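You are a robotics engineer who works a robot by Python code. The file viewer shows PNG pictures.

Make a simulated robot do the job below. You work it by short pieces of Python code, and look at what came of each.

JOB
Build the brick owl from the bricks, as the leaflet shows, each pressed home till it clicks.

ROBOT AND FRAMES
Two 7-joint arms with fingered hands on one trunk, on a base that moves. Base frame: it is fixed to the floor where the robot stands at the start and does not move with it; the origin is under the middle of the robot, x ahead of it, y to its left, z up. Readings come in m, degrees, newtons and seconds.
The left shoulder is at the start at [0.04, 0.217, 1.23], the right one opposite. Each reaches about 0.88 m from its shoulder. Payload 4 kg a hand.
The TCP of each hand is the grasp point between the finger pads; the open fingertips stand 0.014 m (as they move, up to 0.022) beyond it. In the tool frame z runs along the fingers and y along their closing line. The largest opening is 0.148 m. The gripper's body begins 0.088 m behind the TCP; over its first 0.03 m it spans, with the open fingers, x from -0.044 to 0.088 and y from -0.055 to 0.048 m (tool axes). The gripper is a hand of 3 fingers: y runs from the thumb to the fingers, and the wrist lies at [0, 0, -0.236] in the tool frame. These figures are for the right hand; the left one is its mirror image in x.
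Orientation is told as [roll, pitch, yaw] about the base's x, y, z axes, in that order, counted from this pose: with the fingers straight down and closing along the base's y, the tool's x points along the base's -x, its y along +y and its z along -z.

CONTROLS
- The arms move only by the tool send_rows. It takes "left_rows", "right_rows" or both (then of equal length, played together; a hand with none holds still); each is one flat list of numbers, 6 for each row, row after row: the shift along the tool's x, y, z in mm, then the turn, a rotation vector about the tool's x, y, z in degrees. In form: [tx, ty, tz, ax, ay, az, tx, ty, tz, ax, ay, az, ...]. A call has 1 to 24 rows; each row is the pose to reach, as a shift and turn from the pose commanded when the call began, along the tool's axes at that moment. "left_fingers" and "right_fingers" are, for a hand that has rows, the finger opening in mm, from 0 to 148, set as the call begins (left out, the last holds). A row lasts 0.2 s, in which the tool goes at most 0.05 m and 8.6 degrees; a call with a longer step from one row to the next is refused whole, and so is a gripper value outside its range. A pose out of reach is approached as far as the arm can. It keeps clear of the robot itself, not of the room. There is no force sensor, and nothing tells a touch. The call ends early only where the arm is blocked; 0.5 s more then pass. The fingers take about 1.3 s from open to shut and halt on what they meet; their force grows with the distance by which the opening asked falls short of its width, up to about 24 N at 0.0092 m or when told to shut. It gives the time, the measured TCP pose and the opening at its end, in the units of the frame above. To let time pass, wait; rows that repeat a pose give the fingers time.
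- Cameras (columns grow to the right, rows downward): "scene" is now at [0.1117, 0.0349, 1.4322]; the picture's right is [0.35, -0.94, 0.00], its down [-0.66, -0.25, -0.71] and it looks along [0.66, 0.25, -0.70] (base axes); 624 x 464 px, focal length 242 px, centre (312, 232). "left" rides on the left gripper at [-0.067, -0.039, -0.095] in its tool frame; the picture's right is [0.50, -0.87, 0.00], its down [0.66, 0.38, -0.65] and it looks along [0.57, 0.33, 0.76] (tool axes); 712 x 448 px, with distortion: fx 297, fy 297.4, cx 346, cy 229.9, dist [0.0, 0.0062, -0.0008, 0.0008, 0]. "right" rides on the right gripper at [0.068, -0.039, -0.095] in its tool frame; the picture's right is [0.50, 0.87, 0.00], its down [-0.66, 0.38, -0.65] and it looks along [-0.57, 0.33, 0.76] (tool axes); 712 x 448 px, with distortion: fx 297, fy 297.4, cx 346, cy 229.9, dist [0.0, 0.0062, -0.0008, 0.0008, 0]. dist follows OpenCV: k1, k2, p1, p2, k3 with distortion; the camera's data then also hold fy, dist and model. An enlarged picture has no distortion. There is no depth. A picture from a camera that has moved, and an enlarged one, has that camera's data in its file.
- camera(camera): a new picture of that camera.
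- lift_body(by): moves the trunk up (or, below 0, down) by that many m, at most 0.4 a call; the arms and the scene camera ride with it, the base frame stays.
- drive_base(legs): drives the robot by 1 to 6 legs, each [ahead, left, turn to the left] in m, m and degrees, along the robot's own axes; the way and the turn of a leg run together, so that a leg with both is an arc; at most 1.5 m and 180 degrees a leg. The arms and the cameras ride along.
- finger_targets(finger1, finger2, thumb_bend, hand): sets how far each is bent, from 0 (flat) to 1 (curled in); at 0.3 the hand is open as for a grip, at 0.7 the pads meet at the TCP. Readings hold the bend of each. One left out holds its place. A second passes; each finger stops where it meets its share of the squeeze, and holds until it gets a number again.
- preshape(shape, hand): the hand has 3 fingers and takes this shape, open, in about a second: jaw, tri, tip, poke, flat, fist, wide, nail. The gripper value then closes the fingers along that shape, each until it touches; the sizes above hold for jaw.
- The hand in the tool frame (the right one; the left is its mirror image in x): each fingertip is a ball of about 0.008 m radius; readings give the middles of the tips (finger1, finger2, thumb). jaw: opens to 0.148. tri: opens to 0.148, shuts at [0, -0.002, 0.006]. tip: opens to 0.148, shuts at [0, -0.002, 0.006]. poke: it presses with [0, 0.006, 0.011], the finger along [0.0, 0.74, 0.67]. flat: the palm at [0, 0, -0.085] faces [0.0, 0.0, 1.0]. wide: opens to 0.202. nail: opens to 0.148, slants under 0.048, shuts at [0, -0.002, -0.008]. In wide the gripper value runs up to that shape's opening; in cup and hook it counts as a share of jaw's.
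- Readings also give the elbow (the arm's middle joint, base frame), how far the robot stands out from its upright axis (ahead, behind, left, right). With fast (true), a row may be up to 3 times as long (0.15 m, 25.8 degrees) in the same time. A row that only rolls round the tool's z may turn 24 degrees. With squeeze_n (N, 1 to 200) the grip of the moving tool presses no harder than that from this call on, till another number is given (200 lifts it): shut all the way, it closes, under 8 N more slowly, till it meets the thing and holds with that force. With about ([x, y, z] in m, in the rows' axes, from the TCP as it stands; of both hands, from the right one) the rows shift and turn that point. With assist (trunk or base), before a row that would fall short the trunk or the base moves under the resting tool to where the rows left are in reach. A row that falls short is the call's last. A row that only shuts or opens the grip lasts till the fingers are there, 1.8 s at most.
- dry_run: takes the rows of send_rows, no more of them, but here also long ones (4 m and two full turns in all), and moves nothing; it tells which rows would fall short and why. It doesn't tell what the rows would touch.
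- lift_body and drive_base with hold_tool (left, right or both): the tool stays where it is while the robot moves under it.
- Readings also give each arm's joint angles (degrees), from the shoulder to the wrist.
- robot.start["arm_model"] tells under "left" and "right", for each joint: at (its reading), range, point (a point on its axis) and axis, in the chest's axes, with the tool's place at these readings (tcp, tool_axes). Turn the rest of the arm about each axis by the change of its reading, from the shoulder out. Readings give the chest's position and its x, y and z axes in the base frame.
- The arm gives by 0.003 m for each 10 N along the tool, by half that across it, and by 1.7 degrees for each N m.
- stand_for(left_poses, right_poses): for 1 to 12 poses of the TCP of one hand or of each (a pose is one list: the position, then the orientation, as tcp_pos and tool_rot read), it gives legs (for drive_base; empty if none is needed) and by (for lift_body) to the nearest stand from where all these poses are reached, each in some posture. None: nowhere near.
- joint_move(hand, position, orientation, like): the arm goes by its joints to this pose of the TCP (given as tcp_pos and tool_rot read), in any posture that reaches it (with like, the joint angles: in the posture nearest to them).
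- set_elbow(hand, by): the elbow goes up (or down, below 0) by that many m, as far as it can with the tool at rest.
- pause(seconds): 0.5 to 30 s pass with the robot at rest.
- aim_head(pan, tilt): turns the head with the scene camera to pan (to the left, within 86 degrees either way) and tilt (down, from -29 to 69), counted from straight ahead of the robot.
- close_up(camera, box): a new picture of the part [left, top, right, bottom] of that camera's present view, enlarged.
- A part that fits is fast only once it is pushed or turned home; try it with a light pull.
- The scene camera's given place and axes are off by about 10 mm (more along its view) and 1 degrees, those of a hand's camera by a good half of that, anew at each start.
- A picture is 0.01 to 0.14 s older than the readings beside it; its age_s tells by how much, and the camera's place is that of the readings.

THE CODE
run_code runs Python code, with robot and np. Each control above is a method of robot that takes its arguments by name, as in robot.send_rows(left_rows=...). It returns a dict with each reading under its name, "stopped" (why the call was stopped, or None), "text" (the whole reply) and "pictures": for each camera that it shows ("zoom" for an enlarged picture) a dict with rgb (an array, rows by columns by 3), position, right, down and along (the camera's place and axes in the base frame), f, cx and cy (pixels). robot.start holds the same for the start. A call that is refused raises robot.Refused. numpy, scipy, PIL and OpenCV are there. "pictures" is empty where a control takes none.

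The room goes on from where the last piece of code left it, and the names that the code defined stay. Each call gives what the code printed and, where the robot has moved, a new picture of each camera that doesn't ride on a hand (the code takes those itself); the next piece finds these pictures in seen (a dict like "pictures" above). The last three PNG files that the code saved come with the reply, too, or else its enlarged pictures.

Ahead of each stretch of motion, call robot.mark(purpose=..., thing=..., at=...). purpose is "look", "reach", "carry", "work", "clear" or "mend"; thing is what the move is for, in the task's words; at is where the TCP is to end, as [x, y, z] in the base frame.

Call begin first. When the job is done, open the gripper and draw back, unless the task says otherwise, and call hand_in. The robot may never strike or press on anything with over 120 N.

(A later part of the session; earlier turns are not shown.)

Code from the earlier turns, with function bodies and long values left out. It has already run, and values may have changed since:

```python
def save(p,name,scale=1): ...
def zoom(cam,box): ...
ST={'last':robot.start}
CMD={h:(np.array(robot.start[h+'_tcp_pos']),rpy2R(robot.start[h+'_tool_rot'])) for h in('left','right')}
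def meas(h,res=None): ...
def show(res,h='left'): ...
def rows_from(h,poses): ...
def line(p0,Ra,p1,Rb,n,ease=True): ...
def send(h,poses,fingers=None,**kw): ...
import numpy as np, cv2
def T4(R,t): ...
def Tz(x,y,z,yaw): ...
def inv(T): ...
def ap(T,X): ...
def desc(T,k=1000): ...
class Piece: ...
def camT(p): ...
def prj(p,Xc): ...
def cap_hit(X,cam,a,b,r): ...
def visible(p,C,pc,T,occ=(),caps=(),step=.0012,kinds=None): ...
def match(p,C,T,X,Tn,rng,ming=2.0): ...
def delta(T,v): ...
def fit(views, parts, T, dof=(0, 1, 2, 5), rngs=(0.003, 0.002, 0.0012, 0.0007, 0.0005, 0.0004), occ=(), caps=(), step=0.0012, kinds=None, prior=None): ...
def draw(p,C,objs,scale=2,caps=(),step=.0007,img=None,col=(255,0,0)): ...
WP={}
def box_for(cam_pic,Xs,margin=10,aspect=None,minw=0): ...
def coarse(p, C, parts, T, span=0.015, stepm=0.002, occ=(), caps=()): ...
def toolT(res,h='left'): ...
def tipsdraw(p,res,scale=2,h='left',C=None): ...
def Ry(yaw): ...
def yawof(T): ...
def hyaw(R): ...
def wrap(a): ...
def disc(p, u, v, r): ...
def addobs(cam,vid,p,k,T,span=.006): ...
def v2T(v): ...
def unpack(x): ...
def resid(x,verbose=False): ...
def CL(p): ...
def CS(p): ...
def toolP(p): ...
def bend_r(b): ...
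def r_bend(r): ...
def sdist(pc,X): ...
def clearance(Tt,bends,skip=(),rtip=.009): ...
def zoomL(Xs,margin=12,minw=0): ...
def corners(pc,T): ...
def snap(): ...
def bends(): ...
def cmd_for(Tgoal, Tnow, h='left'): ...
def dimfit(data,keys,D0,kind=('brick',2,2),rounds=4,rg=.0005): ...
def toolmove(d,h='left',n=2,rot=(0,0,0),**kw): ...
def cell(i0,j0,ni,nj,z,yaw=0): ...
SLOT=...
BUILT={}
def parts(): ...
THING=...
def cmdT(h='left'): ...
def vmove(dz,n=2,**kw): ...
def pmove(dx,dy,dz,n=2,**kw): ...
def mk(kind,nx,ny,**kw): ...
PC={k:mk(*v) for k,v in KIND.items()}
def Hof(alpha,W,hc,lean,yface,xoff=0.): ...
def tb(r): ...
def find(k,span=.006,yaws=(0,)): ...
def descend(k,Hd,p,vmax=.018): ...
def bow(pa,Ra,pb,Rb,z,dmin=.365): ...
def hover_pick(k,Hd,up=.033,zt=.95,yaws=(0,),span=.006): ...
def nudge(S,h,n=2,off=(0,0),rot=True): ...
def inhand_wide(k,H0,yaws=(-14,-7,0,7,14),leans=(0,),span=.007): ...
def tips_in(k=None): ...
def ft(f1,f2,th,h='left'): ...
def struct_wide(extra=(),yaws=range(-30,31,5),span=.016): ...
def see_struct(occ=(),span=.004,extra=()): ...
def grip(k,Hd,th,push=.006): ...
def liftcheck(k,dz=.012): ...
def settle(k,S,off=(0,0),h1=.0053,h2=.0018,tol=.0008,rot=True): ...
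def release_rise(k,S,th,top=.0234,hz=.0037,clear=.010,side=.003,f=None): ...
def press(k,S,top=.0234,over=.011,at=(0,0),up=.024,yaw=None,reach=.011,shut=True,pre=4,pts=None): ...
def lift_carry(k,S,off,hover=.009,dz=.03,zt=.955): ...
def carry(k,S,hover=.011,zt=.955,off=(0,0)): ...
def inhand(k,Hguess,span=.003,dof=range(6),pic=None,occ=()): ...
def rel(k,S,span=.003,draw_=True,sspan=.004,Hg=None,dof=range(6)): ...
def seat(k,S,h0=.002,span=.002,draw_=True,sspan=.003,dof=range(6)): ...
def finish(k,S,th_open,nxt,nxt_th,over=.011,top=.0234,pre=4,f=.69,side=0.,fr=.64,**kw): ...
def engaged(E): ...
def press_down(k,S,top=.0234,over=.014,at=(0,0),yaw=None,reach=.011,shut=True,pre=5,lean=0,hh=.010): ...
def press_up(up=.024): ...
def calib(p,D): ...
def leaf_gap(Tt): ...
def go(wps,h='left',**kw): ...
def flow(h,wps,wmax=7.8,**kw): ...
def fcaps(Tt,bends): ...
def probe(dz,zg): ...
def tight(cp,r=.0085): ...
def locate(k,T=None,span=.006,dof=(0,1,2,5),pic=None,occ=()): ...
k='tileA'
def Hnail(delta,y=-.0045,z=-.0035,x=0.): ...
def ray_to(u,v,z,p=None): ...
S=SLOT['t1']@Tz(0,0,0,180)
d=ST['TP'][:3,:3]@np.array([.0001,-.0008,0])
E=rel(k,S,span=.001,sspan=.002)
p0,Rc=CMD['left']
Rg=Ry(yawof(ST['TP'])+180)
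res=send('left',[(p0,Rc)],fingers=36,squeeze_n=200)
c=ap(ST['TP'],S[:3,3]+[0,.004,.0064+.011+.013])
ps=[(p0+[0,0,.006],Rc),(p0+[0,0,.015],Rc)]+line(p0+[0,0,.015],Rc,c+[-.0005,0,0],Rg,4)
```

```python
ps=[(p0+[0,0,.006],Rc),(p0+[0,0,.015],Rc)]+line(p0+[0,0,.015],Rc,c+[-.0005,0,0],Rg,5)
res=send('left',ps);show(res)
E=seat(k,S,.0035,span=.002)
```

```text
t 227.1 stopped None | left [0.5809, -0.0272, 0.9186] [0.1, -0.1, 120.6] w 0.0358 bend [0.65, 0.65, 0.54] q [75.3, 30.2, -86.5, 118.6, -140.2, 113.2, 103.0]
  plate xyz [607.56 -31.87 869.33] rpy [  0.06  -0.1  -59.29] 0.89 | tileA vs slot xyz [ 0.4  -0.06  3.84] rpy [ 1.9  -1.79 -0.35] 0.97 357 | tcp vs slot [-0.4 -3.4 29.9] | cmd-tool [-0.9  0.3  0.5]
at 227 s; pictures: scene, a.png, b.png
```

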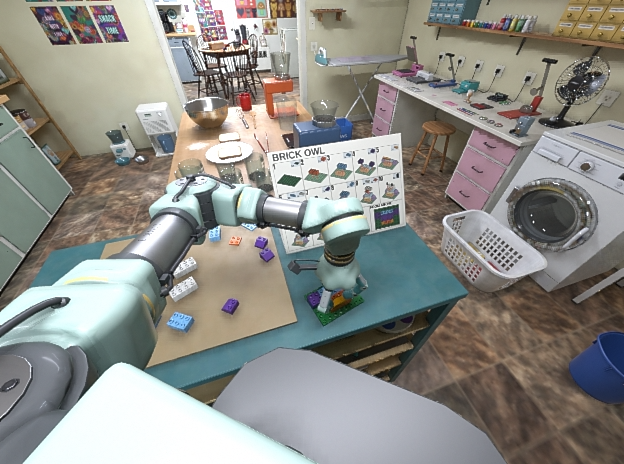

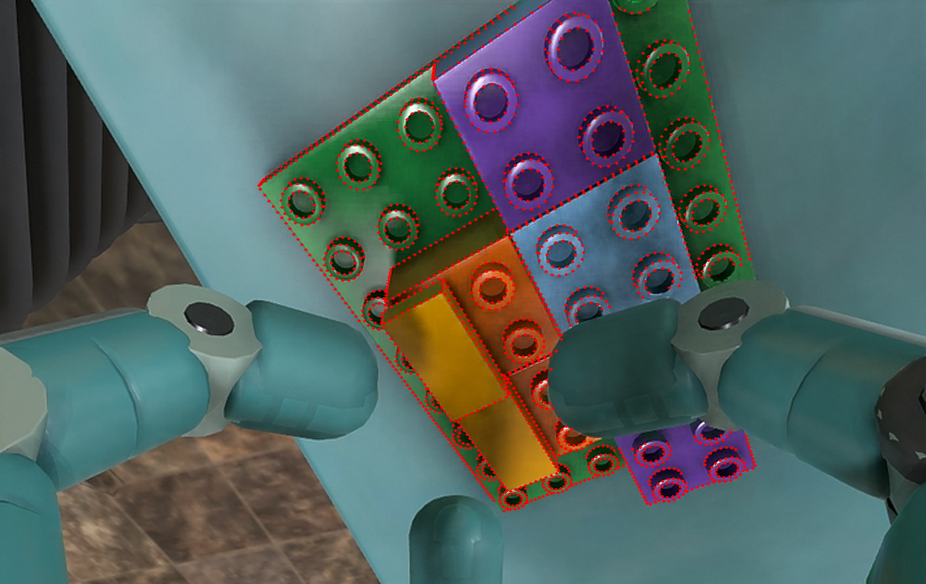

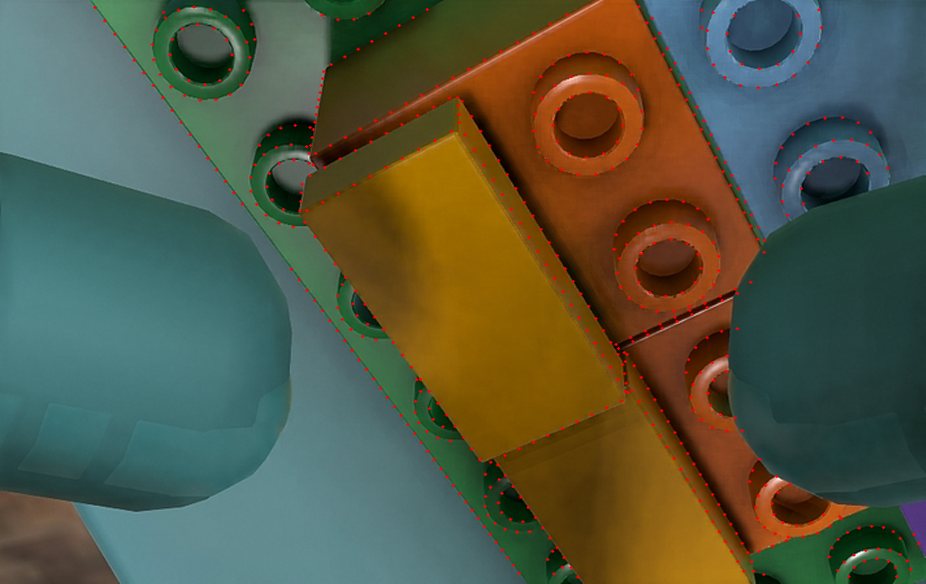

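```python
ft(.72,.72,.70)
press_down(k,S,top=.0064,over=.010,at=(0,.0035),reach=.0088,shut=False,pre=2,hh=.010)
press_up(.026)
robot.mark(purpose='reach',thing=THING['b14'],at=[float(x) for x in WP['b14'][:3,3]+[0,0,.018]])
ft(.69,.69,.56)
E=seat(k,S,0.,span=.001)
```

```text
t 228.4 bend [0.71, 0.71, 0.69] tips [[-8.0, 3.4, 2.2], [7.8, 4.4, 2.4], [0.4, -4.9, 1.5]] w 0.0001 
t 230.5 stopped None | left [0.5811, -0.0298, 0.9054] [0.0, 0.2, 120.4] w 0.0001 bend [0.71, 0.71, 0.7] q [73.5, 30.1, -87.2, 117.5, -141.5, 111.5, 102.9]
[[-0.0053, 0.0016, 0.0033], [0.0058, 0.0026, 0.0043], [0.0001, -0.0087, 0.006]]
t 231.9 stopped None | left [0.5814, -0.0267, 0.9302] [0.0, -0.2, 120.5] w 0.0001 bend [0.7, 0.7, 0.7] q [76.5, 30.4, -85.9, 119.1, -139.2, 114.1, 102.7]
t 232.8 bend [0.69, 0.69, 0.56] tips [[-8.2, 5.0, 5.7], [8.5, 5.4, 5.5], [0.7, -32.2, 6.0]] w 0.0231 
  plate xyz [607.1  -30.85 869.64] rpy [  0.11   0.16 -59.63] 0.87 | tileA vs slot xyz [ 0.34 -0.05  0.84] rpy [ 4.19 -1.28 -0.15] 0.91 281 | tcp vs slot [ 0.2 -4.5 41.1] | cmd-tool [-1.3 -1.4 -0.2]
at 233 s; pictures: scene, a.png, b.png
```

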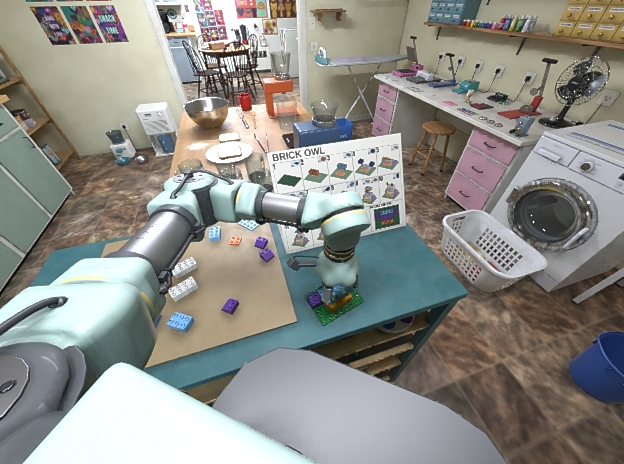

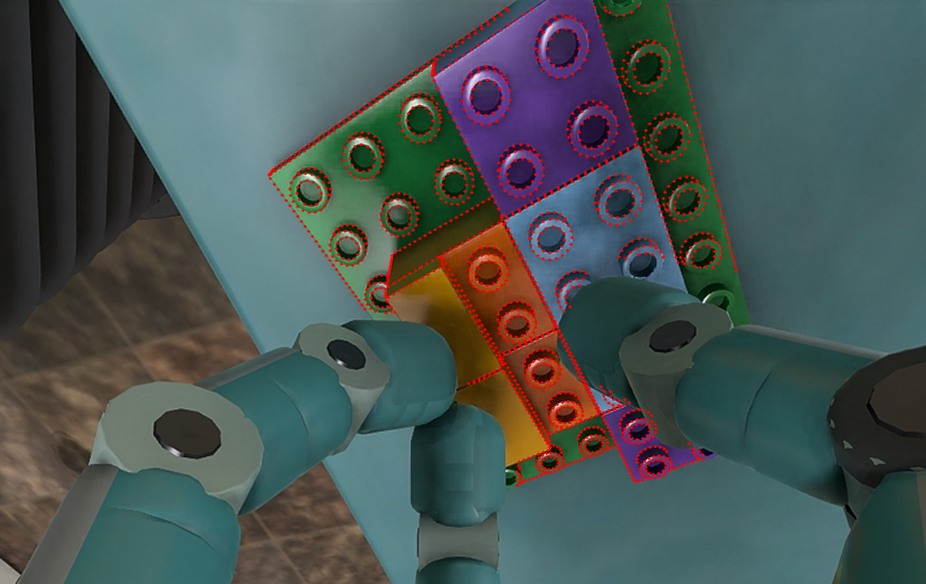

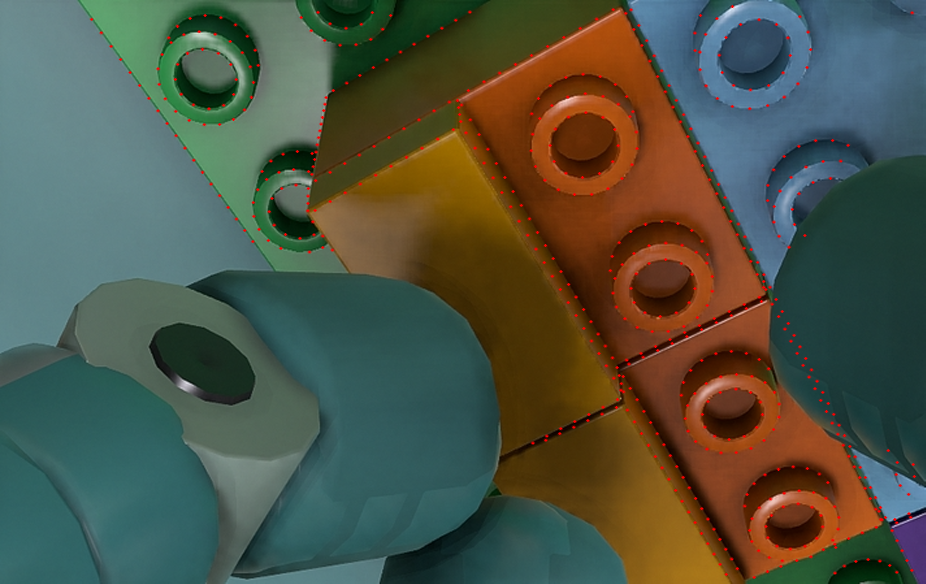

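```python
T=ST['TPm'];X=ap(T@S,np.array([[16,8,0],[16,-8,0],[16,8,6.4],[16,-8,6.4],[-16,-8,6.4],[-16,8,6.4]])*1e-3)
pz=zoom('left',box_for(dict(ST['lpic'],position=CL(ST['lpic'])[:3,3],right=CL(ST['lpic'])[:3,0],down=CL(ST['lpic'])[:3,1],along=CL(ST['lpic'])[:3,2]),X,6,minw=0))
save(pz['rgb'],'a.png')
save(draw(pz,CL(pz),[(PC[k],T@S)],step=.002,scale=1.3),'b.png')
save(zoom('scene',[305,275,375,327])['rgb'],'c.png')
```

```text
at 233 s; pictures: a.png, b.png, c.png
```

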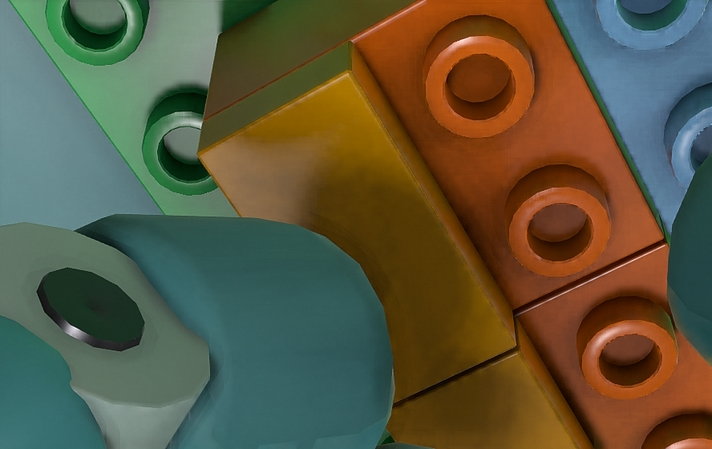

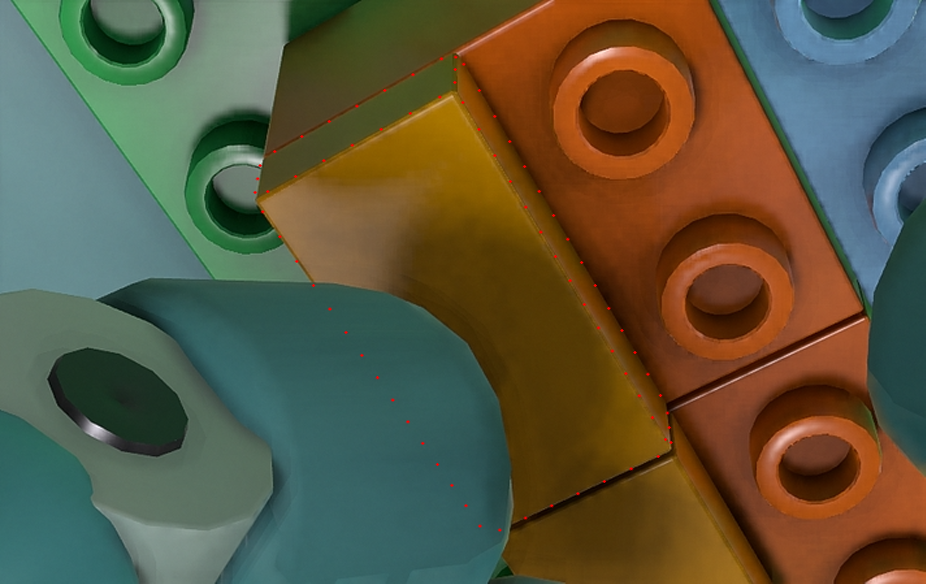

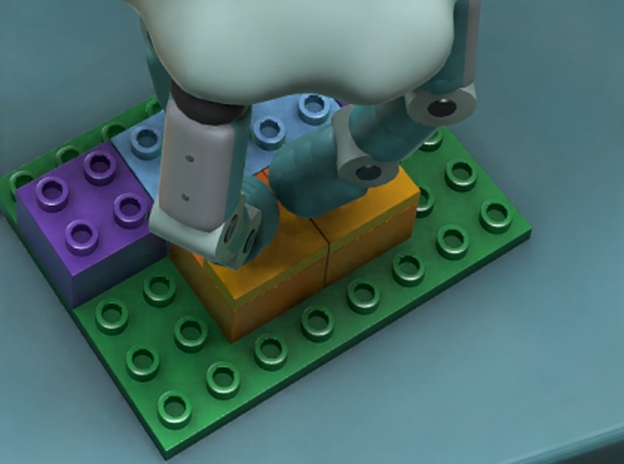

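```python
BUILT[k]=S.copy();k='b14'
if abs(yawof(WP[k]))<90: WP[k]=WP[k]@Tz(0,0,0,180)
Hd=Hof(90,.016,.0125,4.5,-.003)
G=WP[k]@inv(Hd);print(desc(G),hyaw(G[:3,:3]))
p0,Rc=CMD['left']
r_=robot.dry_run(left_rows=rows_from('left',[(np.r_[(p0[:2]+G[:2,3])/2+[.04,0],.95],Ry(150)),(G[:3,3]+[0,0,.05],G[:3,:3]),(G[:3,3],G[:3,:3])]));print(r_['text'][:600])
if r_['text'].startswith('every row'):
    p=hover_pick(k,Hd,up=.033,zt=.95)
```

```text
xyz [531.67 396.02 890.12] rpy [175.5   0.   -3.4] 176.59574418374876
every row is in reach
left fingertips at the last pose, as now bent (base frame): [[0.523, 0.391, 0.885], [0.539, 0.39, 0.885], [0.533, 0.429, 0.882]]
hand yaw 176.6 {'b14': np.float64(1.4), 'b23A': np.float64(12.1)}
t 236.9 stopped None | left [0.5303, 0.3978, 0.9228] [4.5, 0.2, 176.7] w 0.0244 bend [0.69, 0.69, 0.56] q [64.3, 110.7, -90.2, 133.7, -118.1, 74.3, 111.6]
elbow [0.3335, 0.5758, 1.277]
b14 xyz [531.98 407.02 871.74] rpy [  0.    0.  177.2] 0.87 0.059 407 moved [-0.3  0.5  0.3] cmd-tool [ 0.2 -1.5  1.3]
at 237 s; pictures: scene, a.png
```

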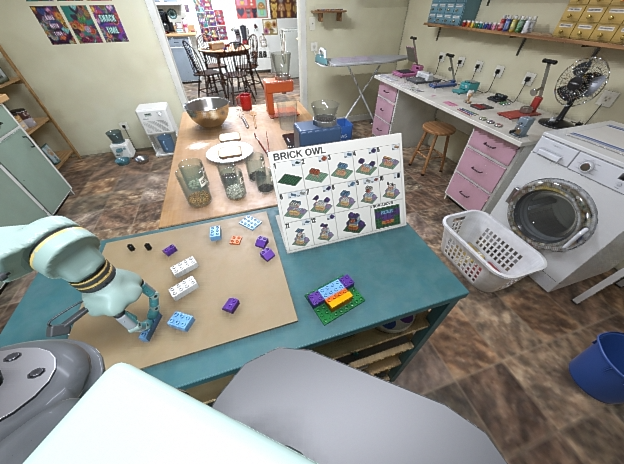

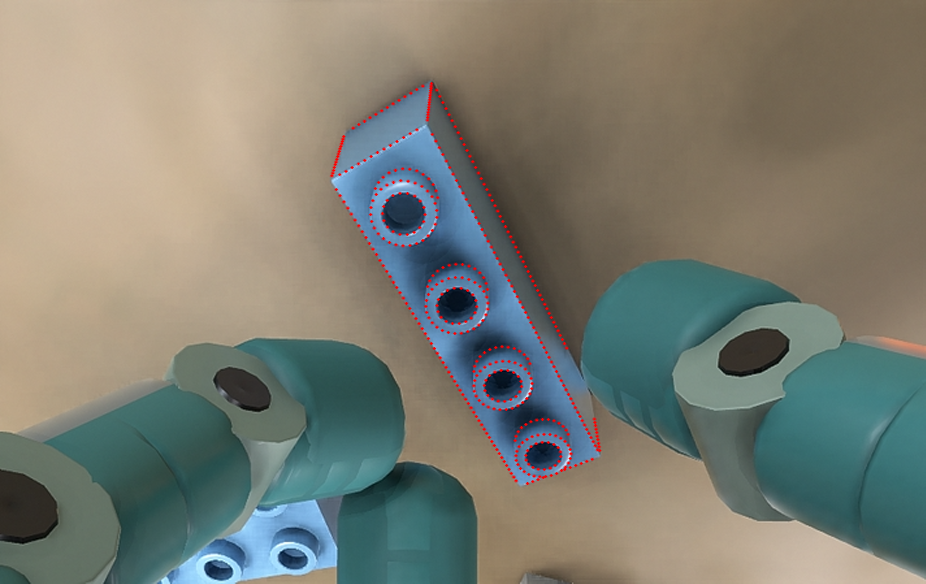

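```python
descend(k,Hd,p);H=grip(k,Hd,.68)
```

```text
clear {'b14': np.float64(1.4), 'b23A': np.float64(12.9)}
t 238.0 stopped None | left [0.5312, 0.3947, 0.8936] [4.5, 0.2, 177.3] w 0.0244 bend [0.69, 0.69, 0.56] q [63.3, 107.9, -95.2, 132.1, -121.1, 69.0, 116.2]
t 239.3 bend [0.67, 0.67, 0.68] tips [[-8.1, 8.8, 7.0], [8.1, 8.9, 7.0], [-0.2, -17.0, 7.8]] w 0.0121 
b14 in tool [ 0.12 -5.01 20.45] lean x,y [0.06 4.2 ] yaw -0.22 0.95 0.04 266
tips in piece [[8.2, 12.8, 14.4], [-8.0, 12.9, 14.4], [0.4, -12.9, 11.7]]
at 239 s; pictures: scene, b.png
```

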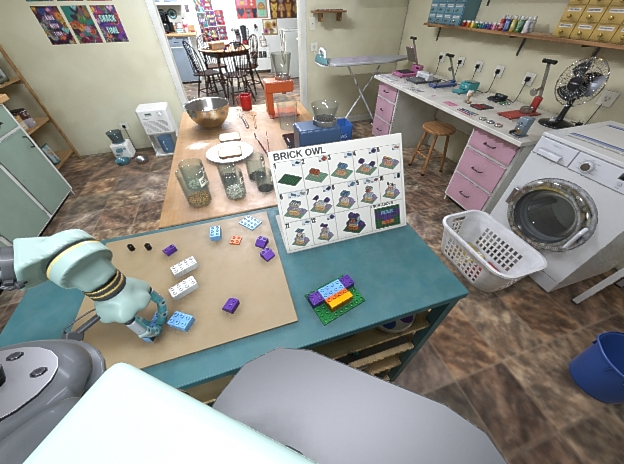

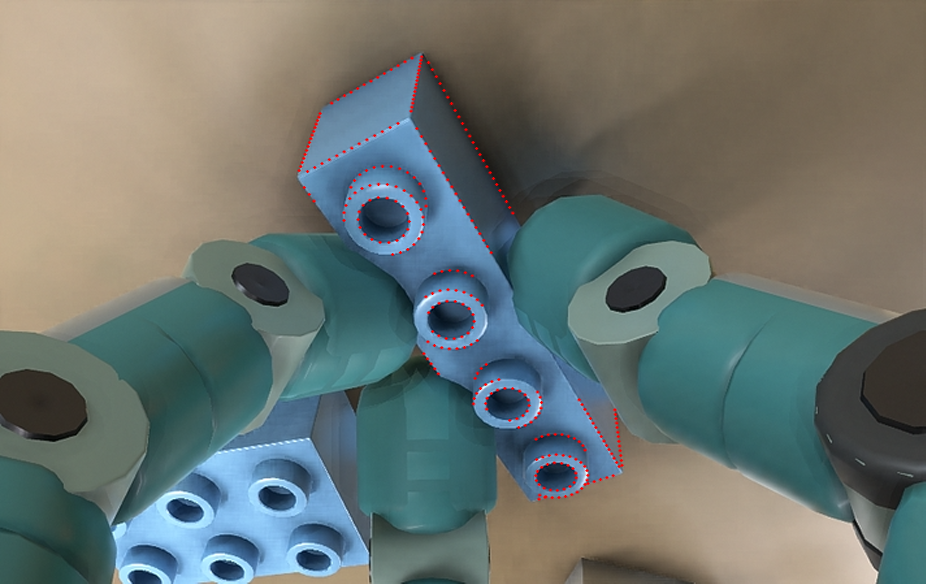

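```python
S=SLOT['b14']@Tz(0,0,0,180)
E=lift_carry(k,S,off=(0,0),hover=.009,dz=.03)
```

```text
cmd z 921.8 t 240.3 stopped None | left [0.53, 0.3964, 0.9233] [4.4, 0.1, 177.1] w 0.0119 bend [0.68, 0.68, 0.68] q [63.6, 110.5, -89.4, 133.7, -118.0, 74.3, 112.4]
[[-0.0082, 0.0083, 0.0061], [0.0083, 0.0085, 0.0063], [-0.0001, -0.0155, 0.008]]
b14 in tool [ 0.1  -4.41 19.83] lean x,y [0.05 2.72] yaw -0.17 0.95 0.037 256
tips in piece [[8.3, 12.1, 14.3], [-8.2, 12.2, 14.1], [0.2, -11.6, 11.3]]
t 244.6 stopped None | left [0.6259, -0.021, 0.9163] [3.0, 0.0, 120.8] w 0.0119 bend [0.68, 0.68, 0.66] q [74.9, 33.5, -83.9, 110.7, -136.1, 109.9, 93.6]
elbow [0.6425, 0.266, 1.1514]
b14 in tool [ 0.26 -6.65 19.79] lean x,y [0.06 3.75] yaw -0.1 0.96 0.041 303
  plate xyz [606.68 -31.1  869.75] rpy [  0.3   -0.01 -59.59] 0.81 | piece vs slot xyz [-1.5  -2.2   8.06] rpy [-0.69  0.05  0.22] | cmd-tool [-0.6  1.5 -0. ]
tips in piece [[8.3, 14.0, 13.2], [-7.8, 13.0, 14.4], [0.5, -12.3, 11.1]]
at 245 s; pictures: scene, a.png, b.png
```

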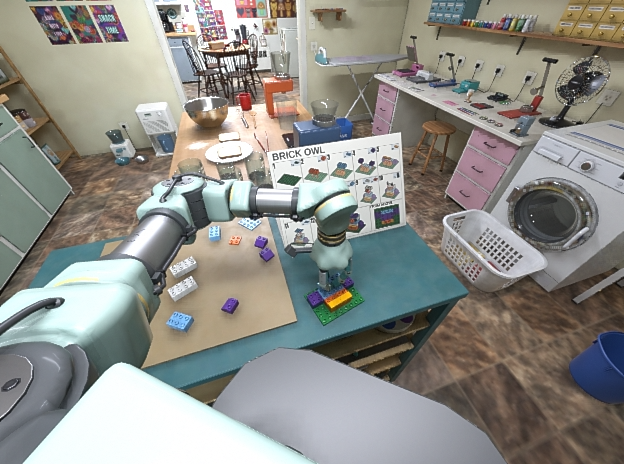

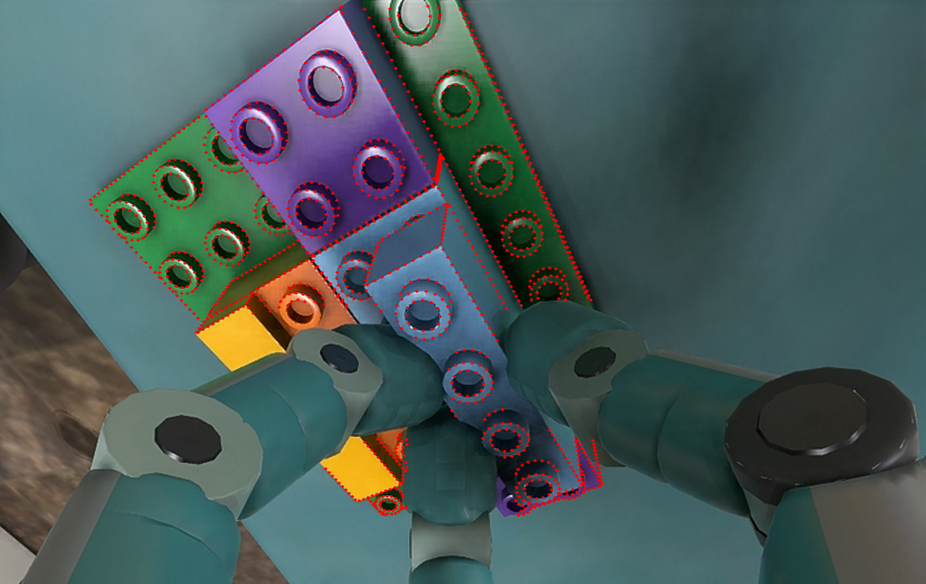

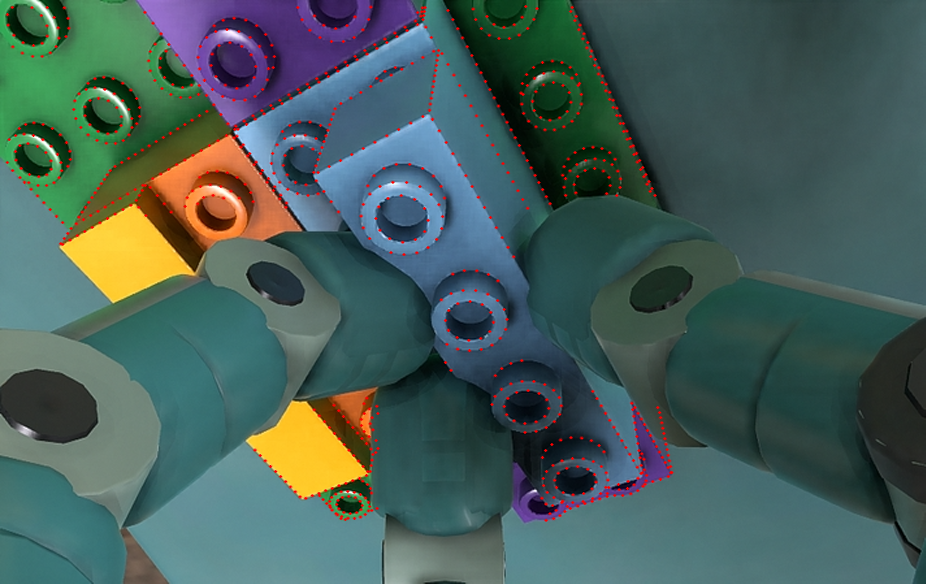

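```python
E=settle(k,S);print(engaged(E))
```

```text
t 245.3 stopped None | left [0.6224, -0.0189, 0.9147] [3.1, -0.1, 120.4] w 0.0119 bend [0.68, 0.68, 0.66] q [74.6, 33.6, -83.9, 110.8, -135.9, 109.7, 93.3]
b14 in tool [ 0.28 -6.66 19.79] lean x,y [0.06 3.8 ] yaw -0.12 0.94 0.04 303
  plate xyz [607.29 -30.7  870.17] rpy [  0.03   0.27 -59.82] 0.81 | piece vs slot xyz [ 0.75 -0.88  6.16] rpy [-0.58 -0.07  0.03] | cmd-tool [-1.8  0.3 -1.2]
t 246.0 stopped None | left [0.623, -0.0221, 0.9132] [3.3, -0.1, 120.3] w 0.0119 bend [0.68, 0.68, 0.66] q [74.4, 33.3, -84.0, 110.6, -135.9, 109.6, 93.3]
b14 in tool [ 0.41 -6.64 19.91] lean x,y [-0.08  3.83] yaw -0.07 0.96 0.033 300
  plate xyz [607.38 -32.27 868.41] rpy [  0.21   0.05 -59.6 ] 0.81 | piece vs slot xyz [0.96 0.38 4.49] rpy [-0.31 -0.18 -0.24] | cmd-tool [-0.9  0.9  0.9]
b14 in tool [ 0.4  -6.64 19.92] lean x,y [-0.07  3.82] yaw -0.08 0.95 0.033 300
  plate xyz [607.38 -32.27 868.41] rpy [  0.21   0.05 -59.6 ] 0.82 | piece vs slot xyz [0.97 0.38 4.47] rpy [-0.31 -0.19 -0.25] | cmd-tool [-0.9  0.9  0.9]
tips in piece [[8.4, 14.0, 13.4], [-7.7, 13.0, 14.5], [0.6, -12.3, 11.2]]
False
at 246 s; pictures: scene, a.png, b.png
```

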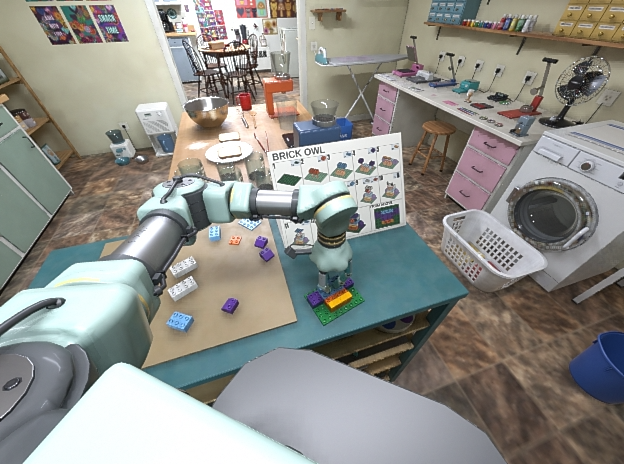

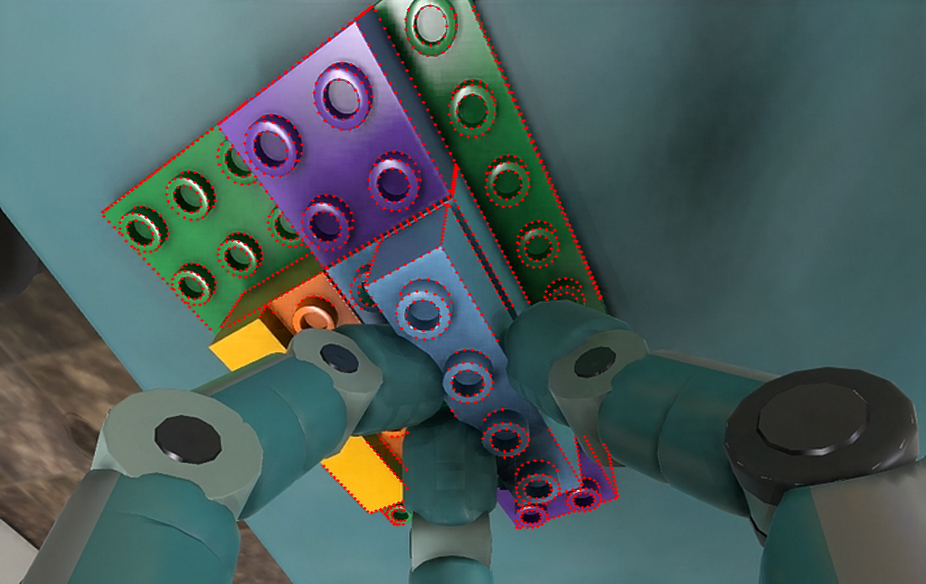

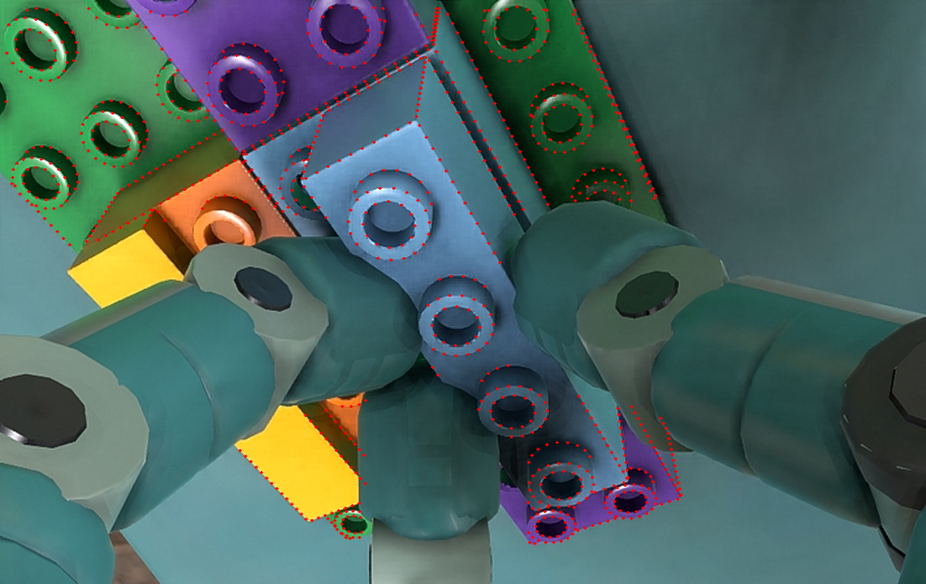

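```python
def drop_in(k,S,gain=1.0,up=.0002,h=.0020,bias=(0,0),draw_=True):
    E=ST['E'];p0,Rc=CMD['left'];d=(ST['TP']@S)[:3,:3]@np.array([-E[0,3]*gain,-E[1,3]*gain,0])+ST['TP'][:3,:3]@np.array([bias[0],bias[1],0]);dz=h-E[2,3]
    robot.mark(purpose='work',thing=THING[k],at=[float(x) for x in p0+d+[0,0,dz]])
    res=send('left',[(p0+d+[0,0,up],Rc),(p0+d+[0,0,dz*.3],Rc),(p0+d+[0,0,dz],Rc)]);show(res)
    E=rel(k,S,span=.001,sspan=.002,draw_=draw_);print('engaged',engaged(E));return E
E=drop_in(k,S)
```

```text
t 247.0 stopped None | left [0.6239, -0.0212, 0.9137] [3.3, -0.1, 120.3] w 0.0118 bend [0.68, 0.68, 0.66] q [74.3, 33.4, -84.0, 110.4, -136.0, 109.5, 93.1]
b14 in tool [ 0.38 -6.65 19.7 ] lean x,y [-0.16  3.81] yaw -0.04 0.96 0.037 303
  plate xyz [608.13 -31.1  869.99] rpy [  0.32  -0.01 -59.68] 0.83 | piece vs slot xyz [ 0.01 -0.02  3.45] rpy [-0.32 -0.03 -0.06] | cmd-tool [-1.6 -0.2 -1.9]
engaged True
at 247 s; pictures: scene, a.png, b.png
```

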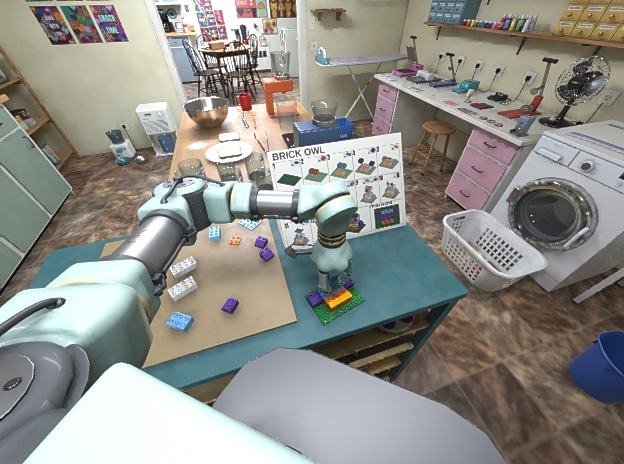

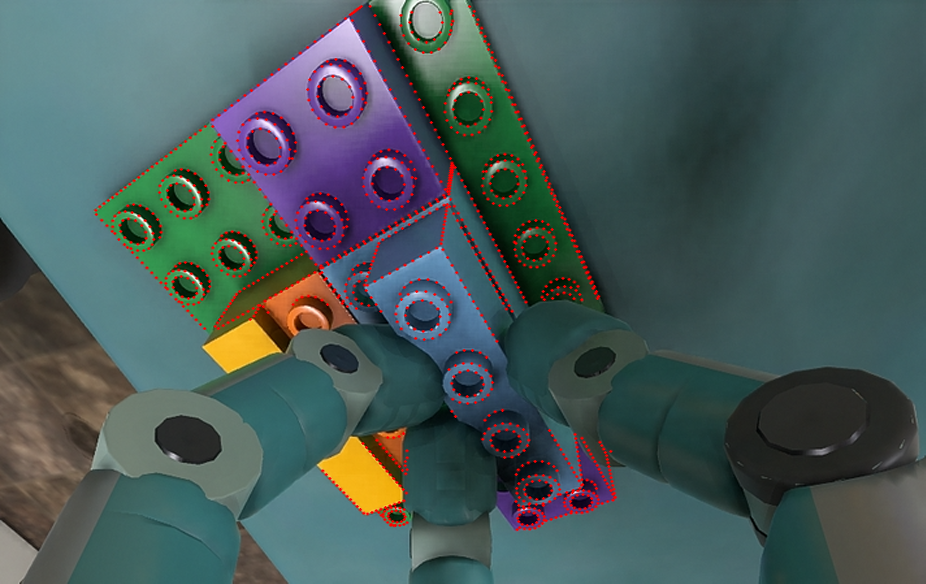

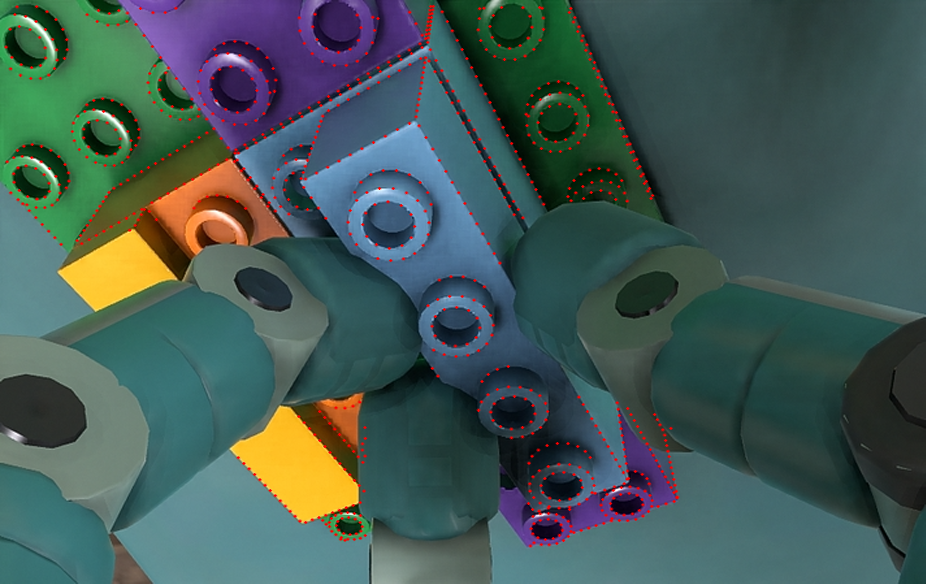

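```python
release_rise(k,S,.61,top=.0234,side=0.,f=.645,clear=.008)
E=seat(k,S,.0035)
```

```text
t 248.0 bend [0.64, 0.64, 0.6] tips [[-17.2, 9.5, 6.9], [17.1, 10.1, 6.3], [-0.2, -26.5, 5.6]] w 0.0247 
t 249.3 stopped None | left [0.6224, -0.0208, 0.9347] [3.3, -0.1, 120.3] w 0.0234 bend [0.64, 0.64, 0.61] q [76.8, 33.5, -83.2, 111.3, -134.3, 111.6, 92.9]
  plate xyz [608.29 -28.94 868.82] rpy [  0.31   0.04 -59.61] 0.85 | b14 vs slot xyz [-0.04 -0.01  3.38] rpy [-0.42  0.15 -0.07] 0.96 361 | tcp vs slot [-0.2  7.3 45.7] | cmd-tool [-0.3 -0.9  0.7]
at 249 s; pictures: scene, a.png, b.png
```

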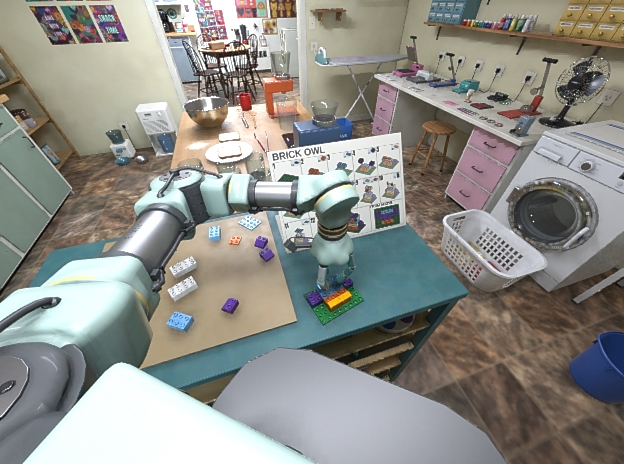

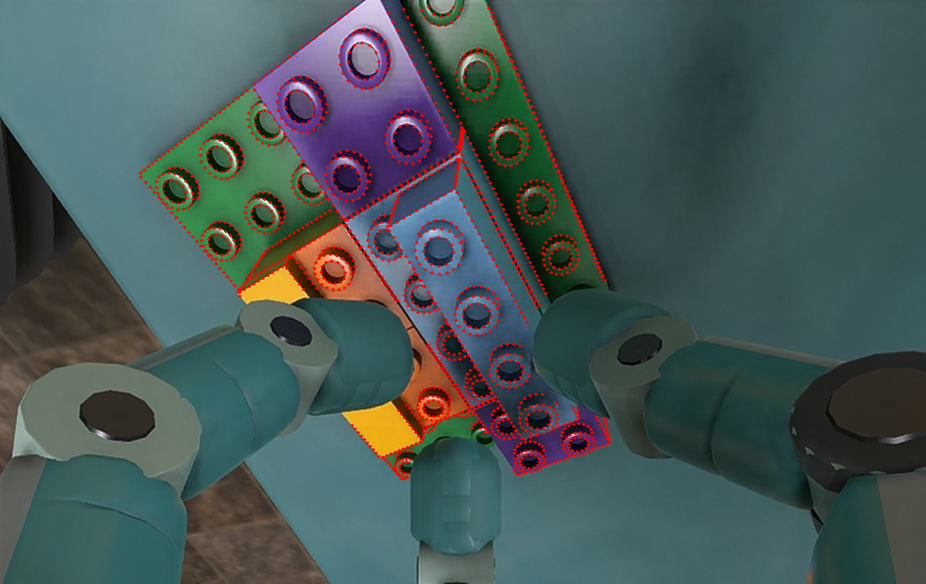

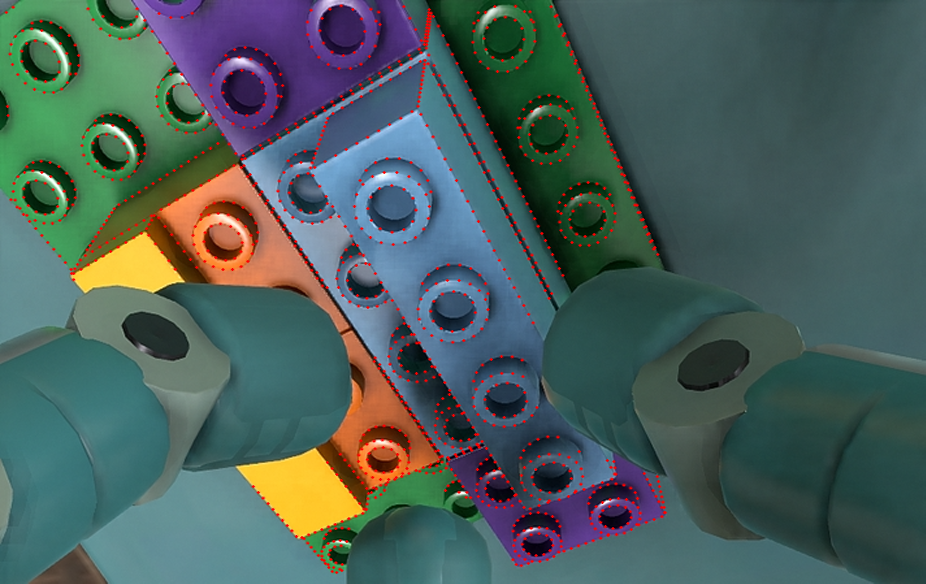

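```python
ft(.72,.72,.71)
press_down(k,S,top=.0234,over=.014,at=(0,.003),reach=.010,shut=False,pre=3,hh=.009)
press_up(.026)
robot.mark(purpose='reach',thing=THING['whiteB'],at=[float(x) for x in WP['whiteB'][:3,3]+[0,0,.018]])
ft(.688,.688,.33)
E=seat(k,S,0.,span=.001)
```

```text
t 250.2 bend [0.7, 0.7, 0.7] tips [[-7.2, 4.3, 4.9], [7.1, 4.6, 5.6], [0.0, -8.3, 5.9]] w 0.0 
t 252.6 stopped None | left [0.6311, -0.0172, 0.9211] [-0.1, 0.1, 120.2] w 0.0 bend [0.72, 0.72, 0.69] q [76.4, 33.1, -85.6, 110.7, -137.8, 110.7, 93.3]
[[-0.0059, 0.0028, 0.0031], [0.005, 0.0023, 0.0025], [-0.0001, -0.009, 0.0061]]
t 254.1 stopped None | left [0.6319, -0.0161, 0.9488] [0.0, -0.2, 120.3] w 0.0 bend [0.71, 0.7, 0.7] q [79.8, 33.4, -84.7, 112.1, -135.5, 113.7, 92.9]
t 255.4 bend [0.68, 0.68, 0.35] tips [[-10.1, 5.9, 6.3], [9.8, 5.2, 6.7], [-0.4, -76.8, 6.6]] w 0.0679 
  plate xyz [608.85 -29.46 869.8 ] rpy [  0.24   0.05 -59.63] 0.84 | b14 vs slot xyz [-0.27  0.17 -0.32] rpy [0.34 0.31 0.05] 0.91 366 | tcp vs slot [-0.2 -3.5 59.6] | cmd-tool [-1.5 -0.5 -0.9]
at 255 s; pictures: scene, a.png, b.png
```

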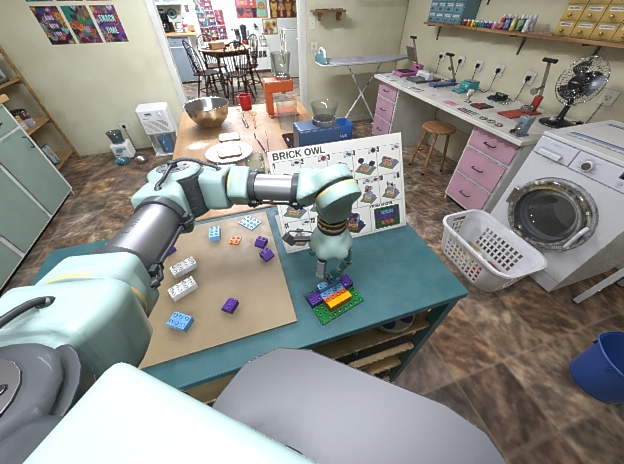

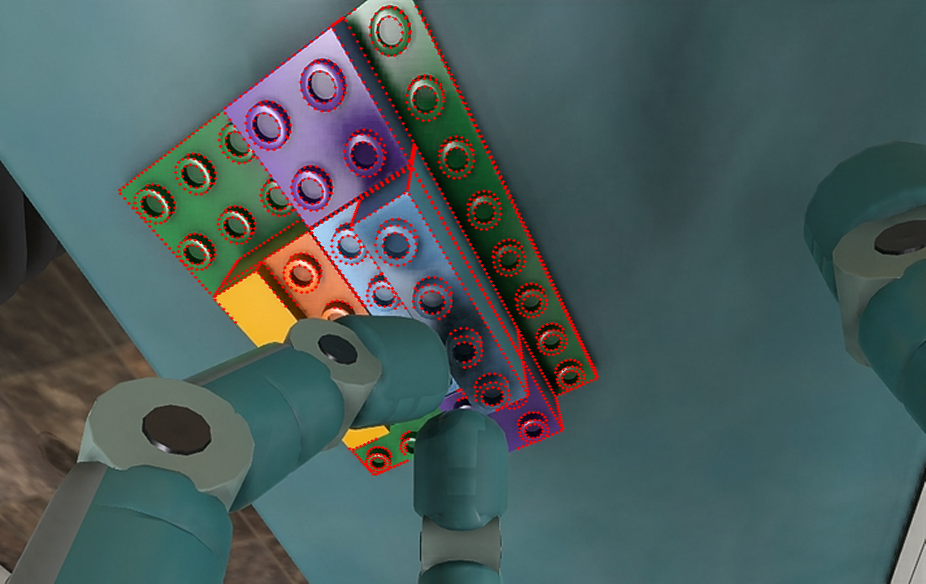

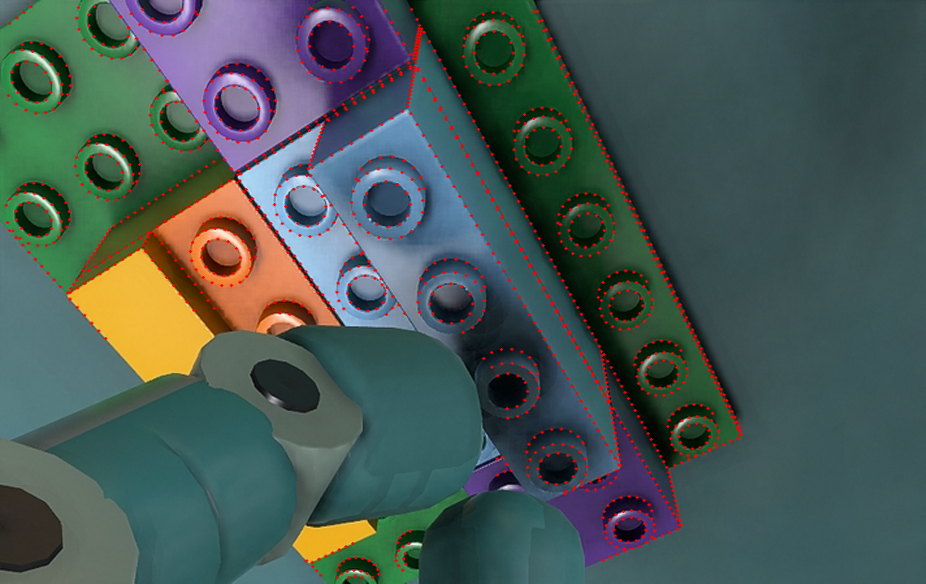

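```python
BUILT[k]=S.copy();k='whiteB'
if yawof(WP[k])<0: WP[k]=WP[k]@Tz(0,0,0,180)
Hd=Hof(0,.064,.012,2.5,-.003,xoff=-.001)
p=hover_pick(k,Hd,up=.033,zt=.955)
```

```text
hand yaw 41.7 {'whiteB': np.float64(-1.9)}
t 259.5 stopped None | left [0.6118, 0.3918, 0.9239] [2.3, 0.0, 41.9] w 0.0717 bend [0.68, 0.68, 0.34] q [82.8, 96.7, -98.1, 121.6, -125.8, 94.3, -28.7]
elbow [0.4107, 0.5648, 1.2288]
whiteB xyz [636.64 366.16 872.16] rpy [  0.     0.   131.93] 0.87 0.049 631 moved [ 0.6 -0.2  0.8] cmd-tool [-1.7  0.8 -0.9]
at 260 s; pictures: scene, a.png
```

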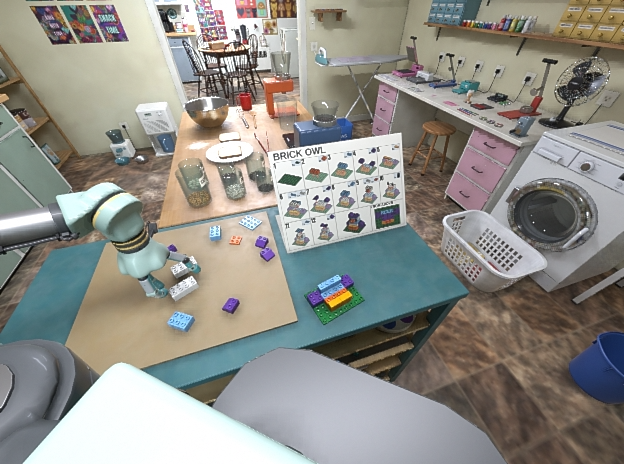

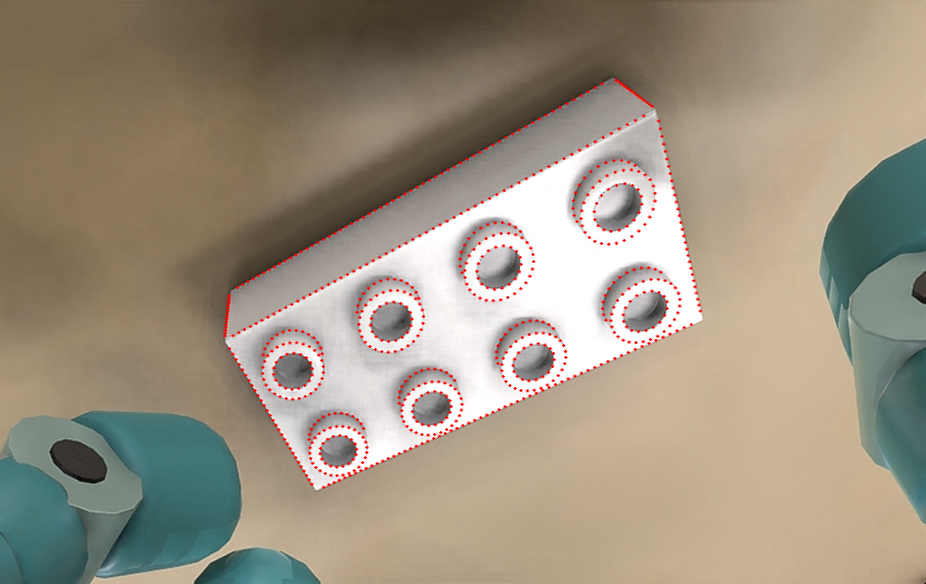

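```python
print(ST['last']['left_fingertips'])
descend(k,Hd,p);H=grip(k,Hd,.435)
```

```text
[[-0.0101, 0.0059, 0.0063], [0.0098, 0.0052, 0.0067], [-0.0001, -0.0816, 0.0059]]
clear {'whiteB': np.float64(-0.1)}
t 260.8 stopped None | left [0.6106, 0.3924, 0.8918] [2.3, 0.0, 41.9] w 0.0717 bend [0.68, 0.68, 0.34] q [79.7, 95.3, -101.8, 120.1, -125.8, 86.5, -24.8]
t 261.9 bend [0.66, 0.66, 0.44] tips [[-10.0, 11.9, 6.6], [10.2, 13.0, 7.7], [0.1, -62.5, 5.2]] w 0.0595 
whiteB in tool [ -2.04 -26.92  15.8 ] lean x,y [-0.08  5.75] yaw 90.17 0.97 0.041 502
tips in piece [[37.7, -8.1, 13.1], [38.9, 12.1, 12.0], [-36.5, 2.3, 7.0]]
at 262 s; pictures: scene, b.png
```

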